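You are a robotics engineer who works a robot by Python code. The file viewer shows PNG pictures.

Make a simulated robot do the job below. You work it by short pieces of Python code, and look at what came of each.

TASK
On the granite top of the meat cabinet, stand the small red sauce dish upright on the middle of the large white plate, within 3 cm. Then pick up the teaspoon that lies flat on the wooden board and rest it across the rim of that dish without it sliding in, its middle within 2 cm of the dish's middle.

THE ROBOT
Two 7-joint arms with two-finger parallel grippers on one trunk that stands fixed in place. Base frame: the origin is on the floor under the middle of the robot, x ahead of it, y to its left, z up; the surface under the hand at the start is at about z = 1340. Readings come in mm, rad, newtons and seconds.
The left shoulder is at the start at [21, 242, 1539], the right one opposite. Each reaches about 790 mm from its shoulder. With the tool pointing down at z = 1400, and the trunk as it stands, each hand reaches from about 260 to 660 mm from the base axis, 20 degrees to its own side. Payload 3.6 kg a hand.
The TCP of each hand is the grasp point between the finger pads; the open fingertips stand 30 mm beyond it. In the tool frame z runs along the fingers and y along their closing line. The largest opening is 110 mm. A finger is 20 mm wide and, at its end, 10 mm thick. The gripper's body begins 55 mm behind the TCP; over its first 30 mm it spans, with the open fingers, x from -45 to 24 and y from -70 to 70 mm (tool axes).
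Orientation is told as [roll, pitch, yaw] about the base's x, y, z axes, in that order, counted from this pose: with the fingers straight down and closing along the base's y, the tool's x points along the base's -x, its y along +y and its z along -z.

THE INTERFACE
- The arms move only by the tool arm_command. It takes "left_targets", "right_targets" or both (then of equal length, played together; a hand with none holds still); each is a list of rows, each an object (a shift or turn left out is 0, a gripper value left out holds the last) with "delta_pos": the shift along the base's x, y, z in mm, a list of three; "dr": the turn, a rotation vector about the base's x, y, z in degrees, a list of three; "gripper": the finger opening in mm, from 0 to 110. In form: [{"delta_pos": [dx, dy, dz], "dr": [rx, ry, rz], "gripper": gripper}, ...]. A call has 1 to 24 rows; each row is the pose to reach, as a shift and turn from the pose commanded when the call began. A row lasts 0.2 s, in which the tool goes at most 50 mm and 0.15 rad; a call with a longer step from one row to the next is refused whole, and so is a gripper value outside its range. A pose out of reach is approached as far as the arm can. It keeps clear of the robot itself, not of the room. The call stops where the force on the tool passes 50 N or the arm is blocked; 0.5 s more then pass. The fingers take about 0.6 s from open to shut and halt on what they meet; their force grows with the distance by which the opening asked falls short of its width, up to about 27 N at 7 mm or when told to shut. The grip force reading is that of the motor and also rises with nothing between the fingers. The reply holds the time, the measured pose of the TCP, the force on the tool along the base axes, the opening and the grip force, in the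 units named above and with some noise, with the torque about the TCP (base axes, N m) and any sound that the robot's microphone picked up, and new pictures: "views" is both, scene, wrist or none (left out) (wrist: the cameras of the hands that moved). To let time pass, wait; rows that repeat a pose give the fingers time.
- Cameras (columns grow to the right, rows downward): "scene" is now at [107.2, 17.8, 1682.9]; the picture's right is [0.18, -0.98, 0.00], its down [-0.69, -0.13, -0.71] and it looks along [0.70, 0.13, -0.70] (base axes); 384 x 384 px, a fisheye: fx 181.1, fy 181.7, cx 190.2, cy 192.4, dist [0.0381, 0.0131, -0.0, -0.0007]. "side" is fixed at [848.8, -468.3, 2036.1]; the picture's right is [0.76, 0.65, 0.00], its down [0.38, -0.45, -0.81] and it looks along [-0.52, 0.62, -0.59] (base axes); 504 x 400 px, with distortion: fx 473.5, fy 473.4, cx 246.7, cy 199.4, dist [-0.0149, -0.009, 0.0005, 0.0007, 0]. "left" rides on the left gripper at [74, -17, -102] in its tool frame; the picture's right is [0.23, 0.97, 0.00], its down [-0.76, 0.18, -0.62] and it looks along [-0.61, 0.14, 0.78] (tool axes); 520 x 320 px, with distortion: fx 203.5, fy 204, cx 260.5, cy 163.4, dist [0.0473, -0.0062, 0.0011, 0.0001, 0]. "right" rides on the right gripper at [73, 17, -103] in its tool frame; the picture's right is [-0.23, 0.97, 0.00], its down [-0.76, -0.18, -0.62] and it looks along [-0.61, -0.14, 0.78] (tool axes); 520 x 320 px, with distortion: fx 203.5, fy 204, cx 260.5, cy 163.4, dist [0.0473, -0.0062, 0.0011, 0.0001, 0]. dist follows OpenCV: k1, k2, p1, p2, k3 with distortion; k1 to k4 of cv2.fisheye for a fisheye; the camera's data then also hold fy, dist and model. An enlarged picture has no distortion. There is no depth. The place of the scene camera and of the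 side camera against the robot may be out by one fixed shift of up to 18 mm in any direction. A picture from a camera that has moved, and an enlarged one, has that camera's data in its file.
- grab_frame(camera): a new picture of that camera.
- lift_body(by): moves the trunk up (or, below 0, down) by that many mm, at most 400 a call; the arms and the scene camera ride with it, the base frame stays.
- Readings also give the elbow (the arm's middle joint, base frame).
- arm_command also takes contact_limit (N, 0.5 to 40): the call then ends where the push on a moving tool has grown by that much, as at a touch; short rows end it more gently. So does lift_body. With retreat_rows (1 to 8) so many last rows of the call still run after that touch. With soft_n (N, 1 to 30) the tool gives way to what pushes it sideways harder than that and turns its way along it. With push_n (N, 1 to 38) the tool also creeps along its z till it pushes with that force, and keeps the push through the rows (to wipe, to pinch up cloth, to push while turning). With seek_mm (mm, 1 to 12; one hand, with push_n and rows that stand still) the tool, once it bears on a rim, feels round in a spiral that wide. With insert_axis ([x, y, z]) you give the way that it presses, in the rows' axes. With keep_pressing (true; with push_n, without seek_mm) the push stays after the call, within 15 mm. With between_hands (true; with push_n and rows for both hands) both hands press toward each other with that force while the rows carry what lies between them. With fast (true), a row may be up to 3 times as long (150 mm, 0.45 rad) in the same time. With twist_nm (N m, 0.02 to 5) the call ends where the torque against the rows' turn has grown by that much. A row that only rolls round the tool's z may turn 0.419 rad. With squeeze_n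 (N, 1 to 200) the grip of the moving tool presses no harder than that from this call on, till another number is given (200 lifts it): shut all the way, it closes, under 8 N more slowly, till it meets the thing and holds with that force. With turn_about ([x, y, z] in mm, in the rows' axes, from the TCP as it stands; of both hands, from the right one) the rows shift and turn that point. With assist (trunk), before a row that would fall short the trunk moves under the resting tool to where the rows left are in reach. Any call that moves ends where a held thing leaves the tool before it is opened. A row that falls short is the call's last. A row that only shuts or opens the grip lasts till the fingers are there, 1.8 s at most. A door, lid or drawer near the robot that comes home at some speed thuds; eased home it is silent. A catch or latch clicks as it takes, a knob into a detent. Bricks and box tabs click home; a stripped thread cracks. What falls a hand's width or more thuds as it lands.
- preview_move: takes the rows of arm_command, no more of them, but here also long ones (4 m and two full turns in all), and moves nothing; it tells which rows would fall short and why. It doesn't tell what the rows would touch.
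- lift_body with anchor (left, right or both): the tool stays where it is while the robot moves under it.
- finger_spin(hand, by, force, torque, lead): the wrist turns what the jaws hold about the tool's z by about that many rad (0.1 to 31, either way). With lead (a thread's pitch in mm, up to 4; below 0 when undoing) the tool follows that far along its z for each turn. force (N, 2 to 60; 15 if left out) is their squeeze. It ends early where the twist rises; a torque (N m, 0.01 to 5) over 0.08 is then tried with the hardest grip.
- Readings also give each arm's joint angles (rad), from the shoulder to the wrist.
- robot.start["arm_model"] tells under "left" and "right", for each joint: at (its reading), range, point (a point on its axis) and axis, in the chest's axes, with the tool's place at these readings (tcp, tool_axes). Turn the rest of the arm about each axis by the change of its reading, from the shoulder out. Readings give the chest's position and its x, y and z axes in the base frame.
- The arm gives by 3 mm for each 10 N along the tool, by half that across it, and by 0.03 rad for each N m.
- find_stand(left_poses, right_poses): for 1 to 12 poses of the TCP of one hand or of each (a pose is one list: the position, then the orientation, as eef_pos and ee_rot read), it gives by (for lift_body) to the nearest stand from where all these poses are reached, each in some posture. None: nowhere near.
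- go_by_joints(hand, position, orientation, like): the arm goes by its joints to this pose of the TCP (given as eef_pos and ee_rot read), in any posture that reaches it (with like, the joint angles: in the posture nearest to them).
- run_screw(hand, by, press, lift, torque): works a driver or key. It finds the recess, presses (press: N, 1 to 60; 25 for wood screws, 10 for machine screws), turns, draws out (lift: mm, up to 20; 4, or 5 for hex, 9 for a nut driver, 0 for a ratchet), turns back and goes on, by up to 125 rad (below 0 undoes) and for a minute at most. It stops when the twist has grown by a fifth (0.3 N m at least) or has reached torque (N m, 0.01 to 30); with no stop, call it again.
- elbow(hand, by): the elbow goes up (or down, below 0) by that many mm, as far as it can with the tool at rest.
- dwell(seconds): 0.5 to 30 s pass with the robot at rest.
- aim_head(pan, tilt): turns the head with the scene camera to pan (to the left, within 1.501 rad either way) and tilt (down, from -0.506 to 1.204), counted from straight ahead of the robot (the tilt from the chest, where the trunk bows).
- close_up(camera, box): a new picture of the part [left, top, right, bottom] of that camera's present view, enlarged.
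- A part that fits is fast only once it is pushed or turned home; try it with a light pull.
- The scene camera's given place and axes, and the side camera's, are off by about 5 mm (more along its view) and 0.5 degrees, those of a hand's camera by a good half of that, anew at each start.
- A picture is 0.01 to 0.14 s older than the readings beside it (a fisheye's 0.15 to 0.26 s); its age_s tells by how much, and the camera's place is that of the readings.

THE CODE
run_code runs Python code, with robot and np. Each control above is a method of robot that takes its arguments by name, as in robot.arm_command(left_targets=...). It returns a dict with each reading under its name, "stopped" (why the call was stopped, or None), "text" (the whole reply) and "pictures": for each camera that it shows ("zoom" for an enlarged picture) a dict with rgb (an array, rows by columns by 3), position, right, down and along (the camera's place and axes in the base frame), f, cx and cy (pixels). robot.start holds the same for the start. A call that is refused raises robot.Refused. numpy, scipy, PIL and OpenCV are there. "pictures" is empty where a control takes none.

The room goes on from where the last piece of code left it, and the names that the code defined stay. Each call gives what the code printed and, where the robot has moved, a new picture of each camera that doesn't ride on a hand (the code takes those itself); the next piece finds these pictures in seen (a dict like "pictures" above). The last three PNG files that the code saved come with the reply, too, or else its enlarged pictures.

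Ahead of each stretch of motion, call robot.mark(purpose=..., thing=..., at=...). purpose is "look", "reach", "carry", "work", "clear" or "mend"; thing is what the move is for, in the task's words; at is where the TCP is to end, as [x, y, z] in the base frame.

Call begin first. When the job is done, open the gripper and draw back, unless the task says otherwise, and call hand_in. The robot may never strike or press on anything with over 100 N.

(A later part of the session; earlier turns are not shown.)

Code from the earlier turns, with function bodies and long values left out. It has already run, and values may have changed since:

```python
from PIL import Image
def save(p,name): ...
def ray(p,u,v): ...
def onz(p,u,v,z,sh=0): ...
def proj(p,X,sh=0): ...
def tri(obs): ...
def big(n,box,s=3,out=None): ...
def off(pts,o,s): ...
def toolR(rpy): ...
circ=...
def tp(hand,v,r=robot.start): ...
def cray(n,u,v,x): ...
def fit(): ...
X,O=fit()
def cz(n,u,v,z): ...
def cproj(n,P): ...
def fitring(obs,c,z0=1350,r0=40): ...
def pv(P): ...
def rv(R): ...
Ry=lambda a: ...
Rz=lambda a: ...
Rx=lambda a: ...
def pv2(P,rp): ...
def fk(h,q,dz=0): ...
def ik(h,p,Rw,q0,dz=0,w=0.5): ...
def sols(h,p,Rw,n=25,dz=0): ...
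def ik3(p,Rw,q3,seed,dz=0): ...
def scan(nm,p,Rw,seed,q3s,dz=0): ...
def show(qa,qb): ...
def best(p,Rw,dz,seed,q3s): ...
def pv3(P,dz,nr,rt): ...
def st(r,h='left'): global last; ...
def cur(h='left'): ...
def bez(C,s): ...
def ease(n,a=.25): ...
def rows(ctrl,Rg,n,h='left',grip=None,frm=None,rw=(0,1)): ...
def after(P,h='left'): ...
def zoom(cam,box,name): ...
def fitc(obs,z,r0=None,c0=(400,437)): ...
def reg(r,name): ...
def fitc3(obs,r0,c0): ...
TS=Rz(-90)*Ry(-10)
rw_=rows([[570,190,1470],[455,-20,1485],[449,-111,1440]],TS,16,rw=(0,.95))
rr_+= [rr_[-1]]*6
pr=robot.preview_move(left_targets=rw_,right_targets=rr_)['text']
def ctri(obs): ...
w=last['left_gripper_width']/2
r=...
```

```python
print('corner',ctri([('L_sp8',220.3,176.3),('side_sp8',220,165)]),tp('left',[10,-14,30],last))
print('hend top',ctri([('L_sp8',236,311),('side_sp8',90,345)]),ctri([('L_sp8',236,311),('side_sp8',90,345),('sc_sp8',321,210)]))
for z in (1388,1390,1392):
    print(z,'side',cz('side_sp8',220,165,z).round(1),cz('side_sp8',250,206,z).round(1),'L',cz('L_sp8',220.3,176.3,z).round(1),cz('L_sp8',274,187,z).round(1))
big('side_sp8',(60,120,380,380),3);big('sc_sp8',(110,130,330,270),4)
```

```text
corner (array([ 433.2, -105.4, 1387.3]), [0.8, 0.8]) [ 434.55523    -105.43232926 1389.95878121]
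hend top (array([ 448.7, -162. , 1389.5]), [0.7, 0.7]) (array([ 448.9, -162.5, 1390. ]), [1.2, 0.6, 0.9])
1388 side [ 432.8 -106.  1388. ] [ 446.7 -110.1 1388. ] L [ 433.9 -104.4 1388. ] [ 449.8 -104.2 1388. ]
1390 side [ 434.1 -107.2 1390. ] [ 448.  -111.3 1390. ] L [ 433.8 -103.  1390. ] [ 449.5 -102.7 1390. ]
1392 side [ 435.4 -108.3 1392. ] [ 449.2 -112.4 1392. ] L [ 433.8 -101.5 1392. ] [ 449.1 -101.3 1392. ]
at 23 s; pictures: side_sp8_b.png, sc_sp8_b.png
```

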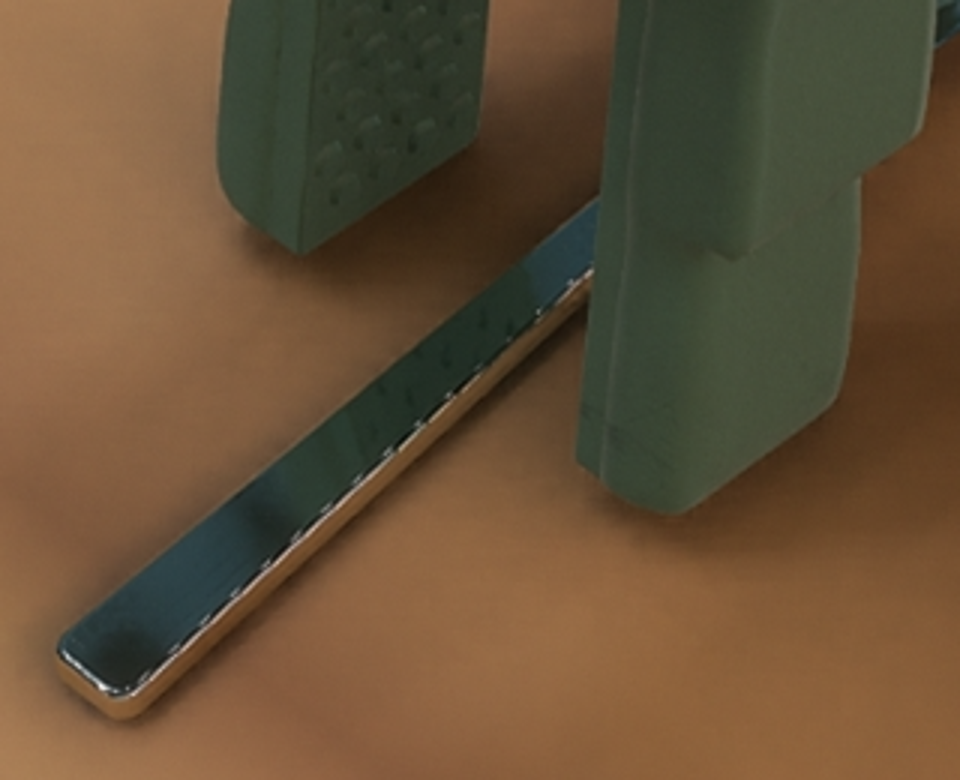

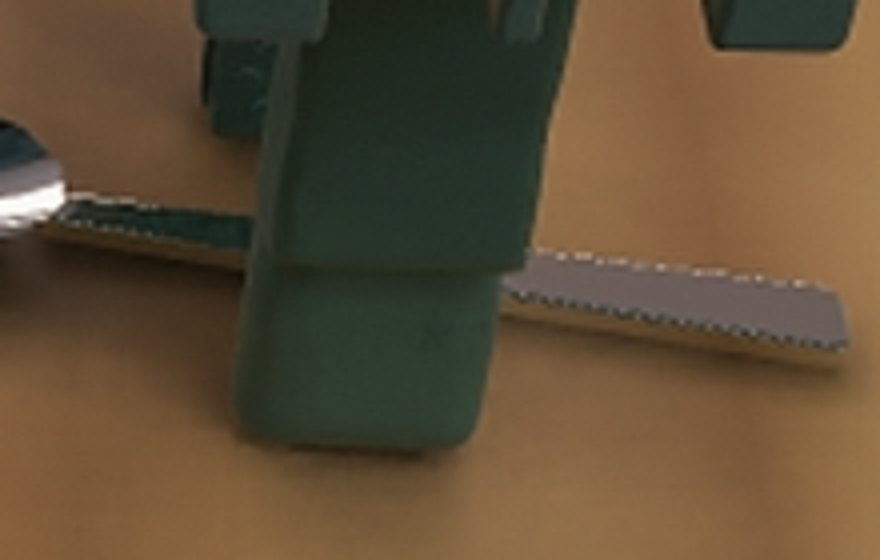

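```python
r=robot.arm_command(left_targets=[{'delta_pos':[0,0,-0.4],'gripper':20},{'delta_pos':[0,0,-0.4],'gripper':0}],squeeze_n=15,views='wrist'); st(r); reg(r,'l9')
zoom('left',[170,45,350,175],'L_sp9'); big('L_sp9',(0,0,520,321),2)
zoom('side',[178,294,238,348],'side_sp9');zoom('scene',[236,183,284,231],'sc_sp9'); grasp=r
```

```text
stopped None | t 24.5 [446.7, -110.0, 1420.6] [-0.002, -0.17, -1.574] F [0.0, 0.0, 1.9] w 4.6 gf 16.4 
 q [0.993, -0.358, -0.651, 1.166, 2.615, 2.615, 1.428] elbow [274.2, 117.5, 1482.3] chest [0.9, -0.2, 1618.8]
at 25 s; pictures: scene, side, L_sp9_b.png, side_sp9.png, sc_sp9.png
```

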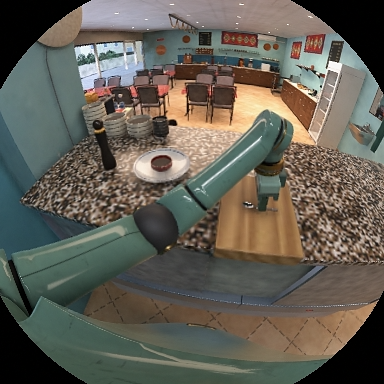

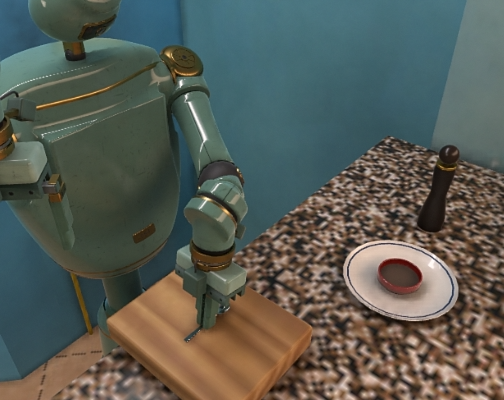

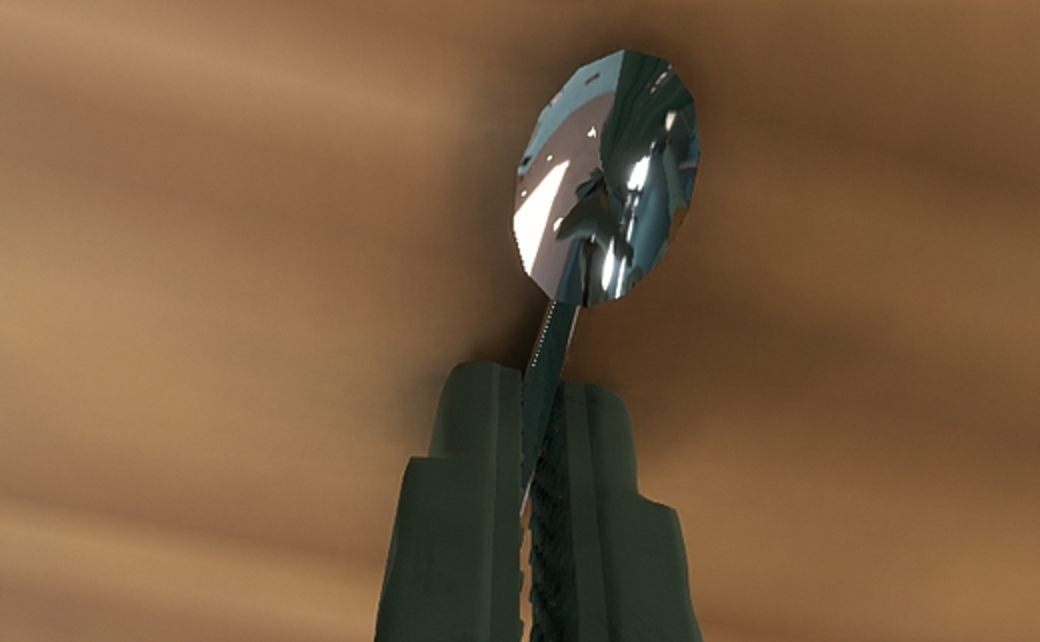

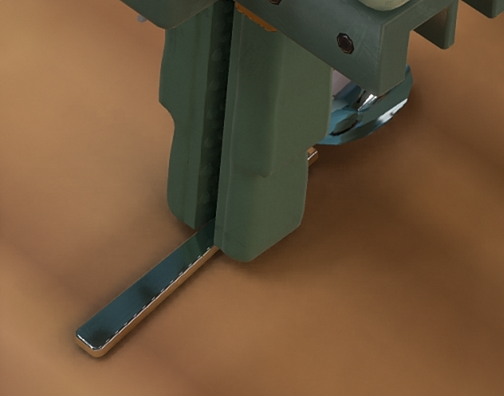

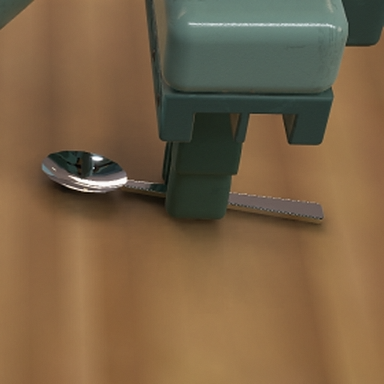

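```python
a=('side_plate6',[(119,165),(128,134),(155,113),(195,104),(240,106),(285,123),(325,149),(352,180),(360,212),(350,240),(320,262),(270,270),(220,263),(172,242),(135,205)])
b=('sc_plate6',[(142,196),(150,178),(172,163),(205,158),(238,161),(258,174),(263,191),(253,208),(228,221),(195,226),(165,221),(147,209)])
print(fitc([a],1369,c0=(637,233)),fitc([b],1369,c0=(637,233)));D=fitc3([a,b],40.3,[637,233,1369])[0];print(D)
print('hand cam',fitc3([('l6',off([(431,195),(441,166),(470,144),(520,136),(570,145),(606,168),(624,200),(617,235),(590,262),(540,273),(490,265),(447,235)],(0,0),2))],40.3,[637,233,1369]))
TP=Ry(-9.8); H=np.array([D[0]-2.5,D[1],1412])
rw_=rows([[447,-110,1485],[520,20,1470],[H[0],H[1],1475],H],TP,20,rw=(0.05,.92))
print([np.round(cur()[0]+o['delta_pos']).tolist() for o in rw_])
pr=robot.preview_move(left_targets=rw_+after([(H-[0,0,16],TP)]))['text']; print(pr)
if pr.startswith('every'):
    robot.mark(purpose='carry',thing='teaspoon',at=[float(H[0]),float(H[1]),1400])
    r=robot.arm_command(left_targets=rw_,views='wrist'); st(r); reg(r,'l10')
    zoom('left',[160,45,360,175],'L_sp10'); big('L_sp10',(0,0,520,321),2)
    zoom('side',[360,240,445,310],'side_sp10');zoom('scene',[138,138,186,186],'sc_sp10')
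```

```text
(array([636.2, 232.1,  40.4]), np.float64(1.2)) (array([634.9, 232.4,  40.9]), np.float64(1.2))
[ 635.9  232.8 1368.3]
hand cam (array([ 636.8,  233.9, 1366.7]), np.float64(0.6))
[[447.0, -110.0, 1423.0], [448.0, -108.0, 1432.0], [452.0, -101.0, 1443.0], [460.0, -86.0, 1454.0], [472.0, -65.0, 1461.0], [486.0, -40.0, 1465.0], [499.0, -15.0, 1467.0], [513.0, 10.0, 1468.0], [527.0, 35.0, 1469.0], [540.0, 60.0, 1468.0], [554.0, 85.0, 1466.0], [567.0, 110.0, 1464.0], [581.0, 135.0, 1461.0], [594.0, 160.0, 1457.0], [608.0, 185.0, 1451.0], [619.0, 206.0, 1443.0], [627.0, 222.0, 1433.0], [632.0, 230.0, 1423.0], [633.0, 233.0, 1415.0], [633.0, 233.0, 1412.0]]
every row is in reach
stopped None | t 28.8 [635.6, 232.5, 1412.2] [-0.001, -0.175, -0.003] F [0.0, -0.3, -0.3] w 4.6 gf 16.3 
 q [1.189, -0.049, 0.093, 0.731, 2.283, 2.162, 2.358] elbow [320.4, 230.4, 1531.1] chest [1.2, 0.2, 1618.5]
at 29 s; pictures: scene, side, L_sp10_b.png, side_sp10.png, sc_sp10.png
```

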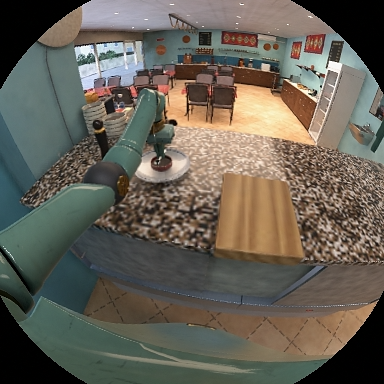

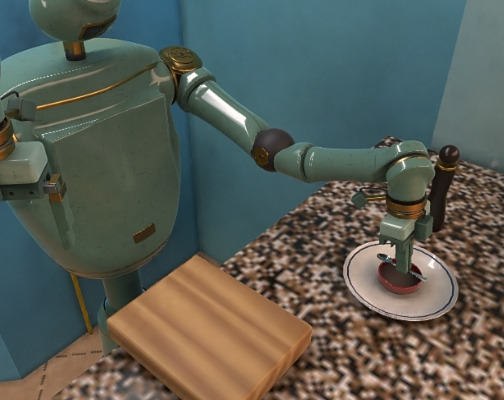

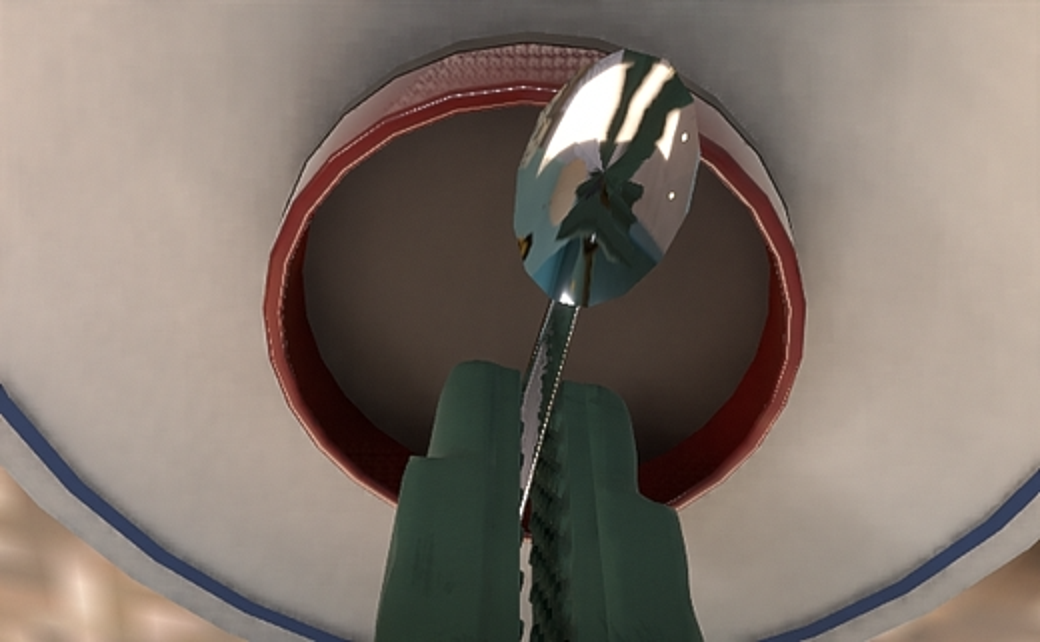

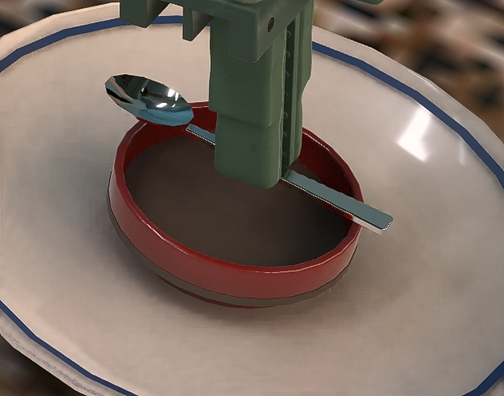

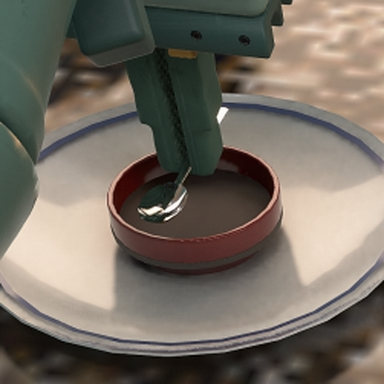

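```python
rl=('L_sp10',off([(271,310),(290,230),(335,166),(400,122),(470,99),(540,94),(730,172),(775,235),(796,305),(790,370),(760,432),(715,478),(680,500),(380,488),(325,440),(285,380)],(0,0),2))
print('dish',fitc3([rl],40.3,[637,233,1369]),fitc3([rl,a,b],40.3,[637,233,1369]))
print('tip',ctri([('L_sp10',320,26.5),('side_sp10',106,82),('sc_sp10',143,218)]))
print('bowl back',ctri([('L_sp10',286,152),('side_sp10',192,116),('sc_sp10',182,186)]))
print('neck',ctri([('side_sp10',189,127),('sc_sp10',179,188)]))
print('hend',ctri([('side_sp10',388,221),('sc_sp10',222,109)]))
print('side only on y plane')
for uv in [(106,82),(192,116),(189,127),(388,221)]:
    o,d=cray('side_sp10',*uv,X); print((o+d*(232.5-o[1])/d[1]).round(1))
```

```text
dish (array([ 636.6,  231.3, 1366.3]), np.float64(0.4)) (array([ 635.6,  232. , 1368.6]), np.float64(2.1))
tip (array([ 582.6,  233.2, 1386.8]), [2.0, 2.0, 3.8])
bowl back (array([ 614.5,  231.3, 1386.5]), [1.2, 2.1, 2.4])
neck (array([ 615.4,  231.1, 1383.8]), [0.2, 0.2])
hend (array([ 686.9,  232.2, 1383.8]), [0.4, 0.4])
side only on y plane
[ 582.7  232.5 1384.7]
[ 615.1  232.5 1388.1]
[ 615.   232.5 1382.8]
[ 686.9  232.5 1384.1]
at 29 s; pictures: none, as the robot has not moved
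```

```python
r=robot.arm_command(left_targets=[{'delta_pos':[-min(2,d/3),0,-d]} for d in (3,6,8.5,10,11,12,13,14,15,16)],contact_limit=2.5,views='wrist'); st(r); reg(r,'l11')
zoom('left',[160,45,360,175],'L_sp11'); big('L_sp11',(0,0,520,321),2)
zoom('side',[360,240,445,310],'side_sp11');zoom('scene',[138,138,186,186],'sc_sp11')
```

```text
stopped stopped in row 9 (left hand): the force on the tool changed by as much as was asked; the commanded pose now lies on the row's line, as far along as the tool got | t 31.0 [632.2, 231.8, 1401.7] [0.001, -0.176, -0.004] F [0.9, -0.2, 0.8] w 4.6 gf 16.8 
 q [1.155, -0.056, 0.101, 0.759, 2.278, 2.152, 2.36] elbow [315.4, 224.9, 1521.1] chest [1.2, 0.2, 1618.5]
at 31 s; pictures: scene, side, L_sp11_b.png, side_sp11.png, sc_sp11.png
```

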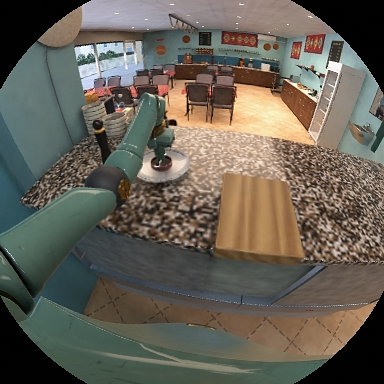

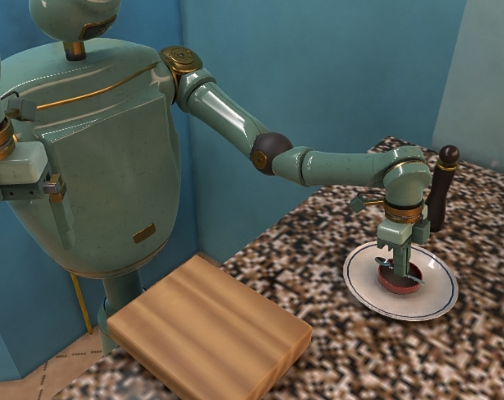

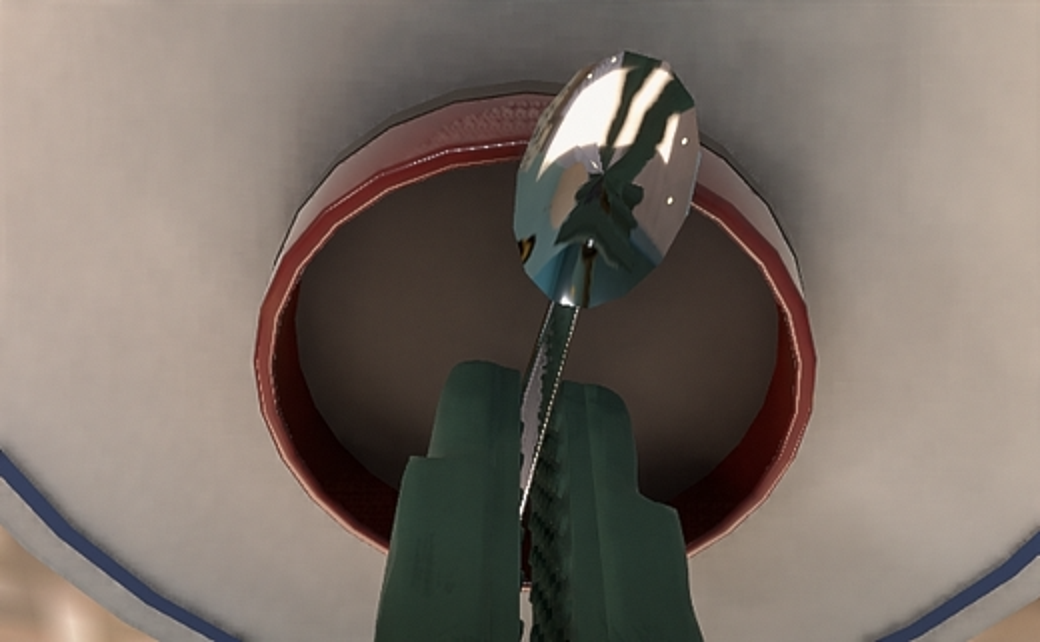

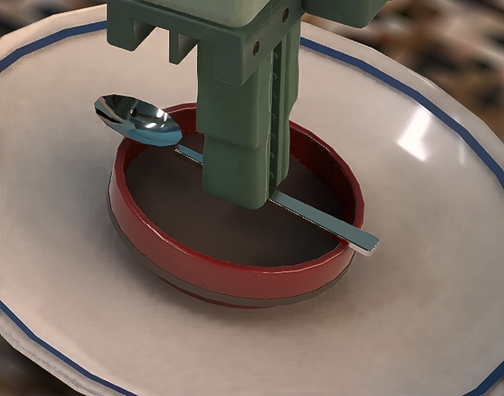

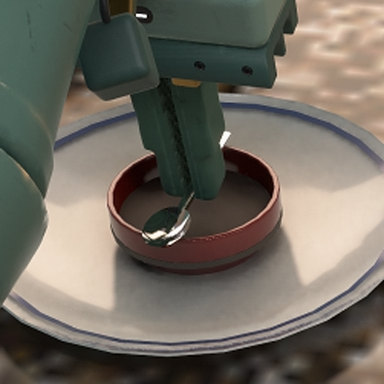

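```python
robot.mark(purpose='clear',thing='teaspoon',at=[500,250,1500])
r=robot.arm_command(left_targets=[{'gripper':22}],views='wrist'); st(r); reg(r,'l12')
zoom('left',[160,50,360,185],'L_sp12'); big('L_sp12',(0,0,520,321),2)
zoom('side',[360,240,445,310],'side_sp12');zoom('scene',[138,138,186,186],'sc_sp12')
```

```text
stopped None | t 31.7 [632.9, 232.9, 1400.4] [0.0, -0.175, 0.005] F [0.3, -0.8, -0.8] w 21.6 gf 0.1 
 q [1.154, -0.056, 0.103, 0.763, 2.274, 2.154, 2.367] elbow [316.8, 228.8, 1522.6] chest [1.3, 0.3, 1618.5]
at 32 s; pictures: scene, side, L_sp12_b.png, side_sp12.png, sc_sp12.png
```

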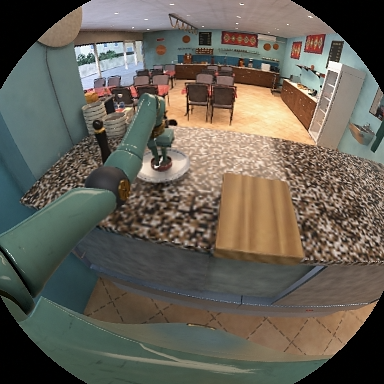

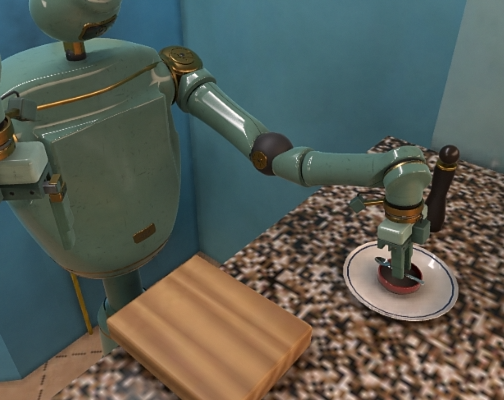

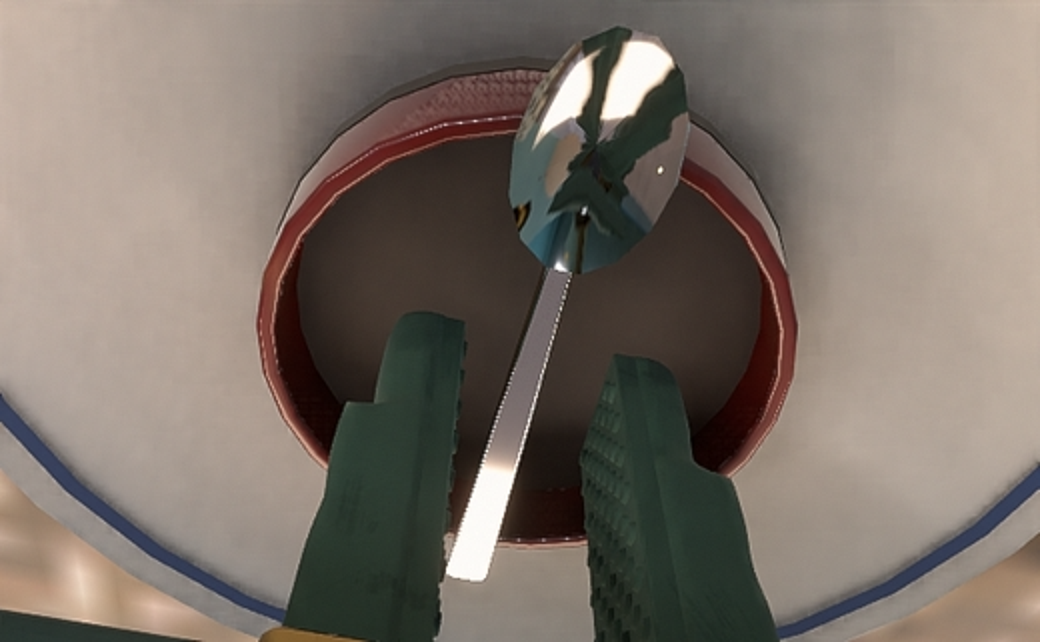

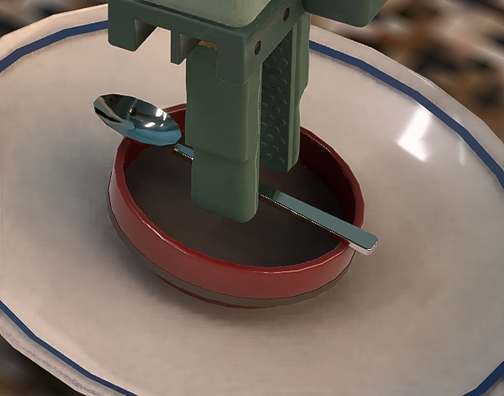

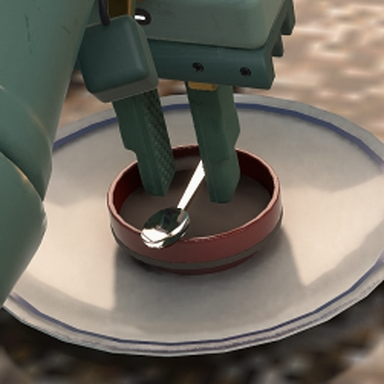

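```python
E=[540,233,1510]
rw_=rows([[633,233,1470],[590,233,1500],E],Ry(-25),8,rw=(.25,1))
for i,o in enumerate(rw_):
    if i>=3: o['gripper']=110
pr=robot.preview_move(left_targets=rw_)['text']; print(pr)
if pr.startswith('every'):
    robot.mark(purpose='clear',thing='teaspoon',at=E)
    r=robot.arm_command(left_targets=rw_,views='wrist'); st(r); reg(r,'l13'); Image.fromarray(r['pictures']['left']['rgb']).resize((1040,640),Image.LANCZOS).save('l.png')
    zoom('side',[360,240,445,310],'side_sp13');zoom('side',[330,210,470,350],'side_plate13')
```

```text
every row is in reach
stopped None | t 33.8 [539.2, 232.9, 1510.0] [-0.001, -0.434, -0.006] F [-0.4, 0.0, -0.7] w 109.9 gf 0.1 
 q [0.986, 0.337, -0.375, 1.682, 2.382, 2.869, 2.279] elbow [284.2, 335.8, 1475.9] chest [1.2, 0.2, 1618.5]
at 34 s; pictures: scene, side, l.png, side_sp13.png, side_plate13.png
```

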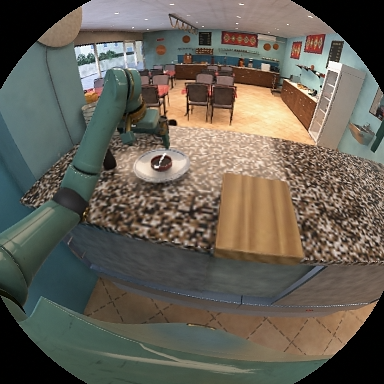

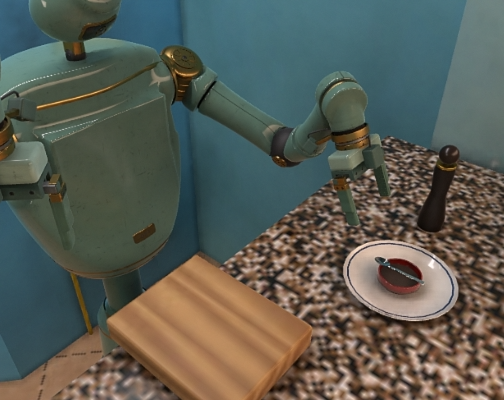

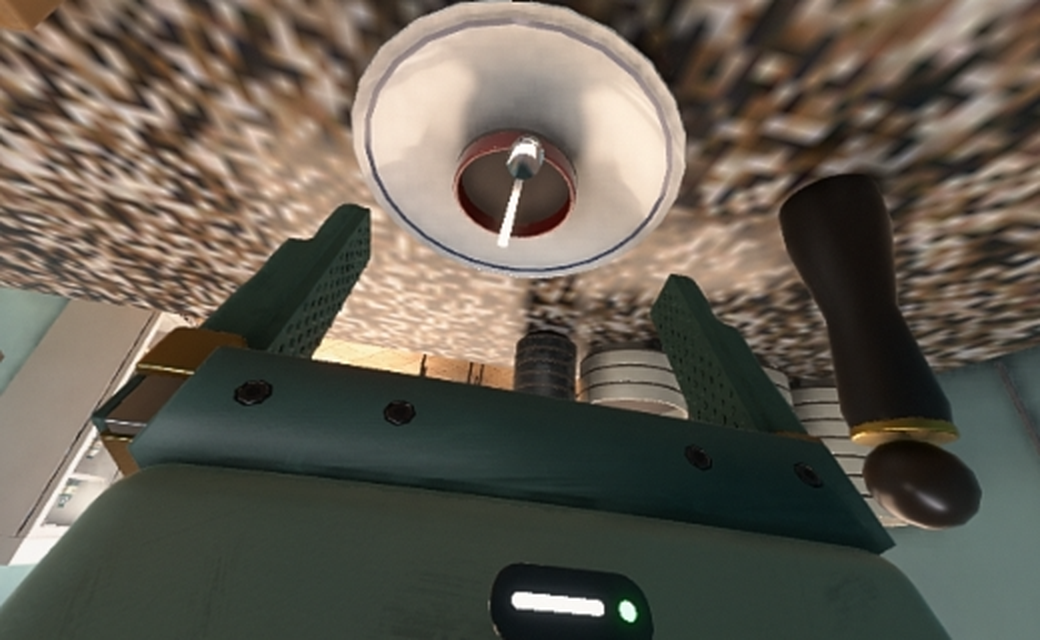

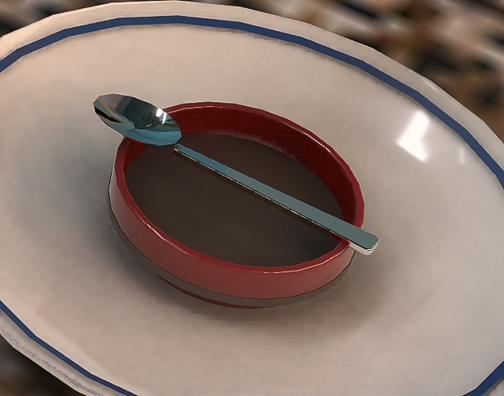

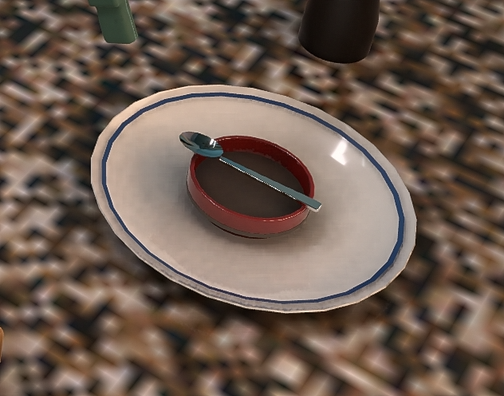

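```python
t_=ctri([('side_sp13',94,102),('l13',264,68.5)])[0]; h_=ctri([('side_sp13',374,243),('l13',251,122.5)])[0]
d_=fitc([('side_sp13',a[1])],1368.5,c0=(637,233))[0]; p_=fitc([('side_plate13',circ['plate'][0][1])],1356.8,c0=(637,233))[0]
print(t_,h_,d_,p_,'spoon-dish',np.linalg.norm((t_+h_)[:2]/2-d_[:2]).round(1),'dish-plate',np.linalg.norm(d_[:2]-p_[:2]).round(1))
```

```text
[ 581.2  229.9 1376.4] [ 684.6  231.6 1372.4] [636.1 232.7  40.5] [636.8 233.6 110. ] spoon-dish 3.7 dish-plate 1.1
at 34 s; pictures: none, as the robot has not moved
```

Request:
hand_in()

```text
Handed in.
```

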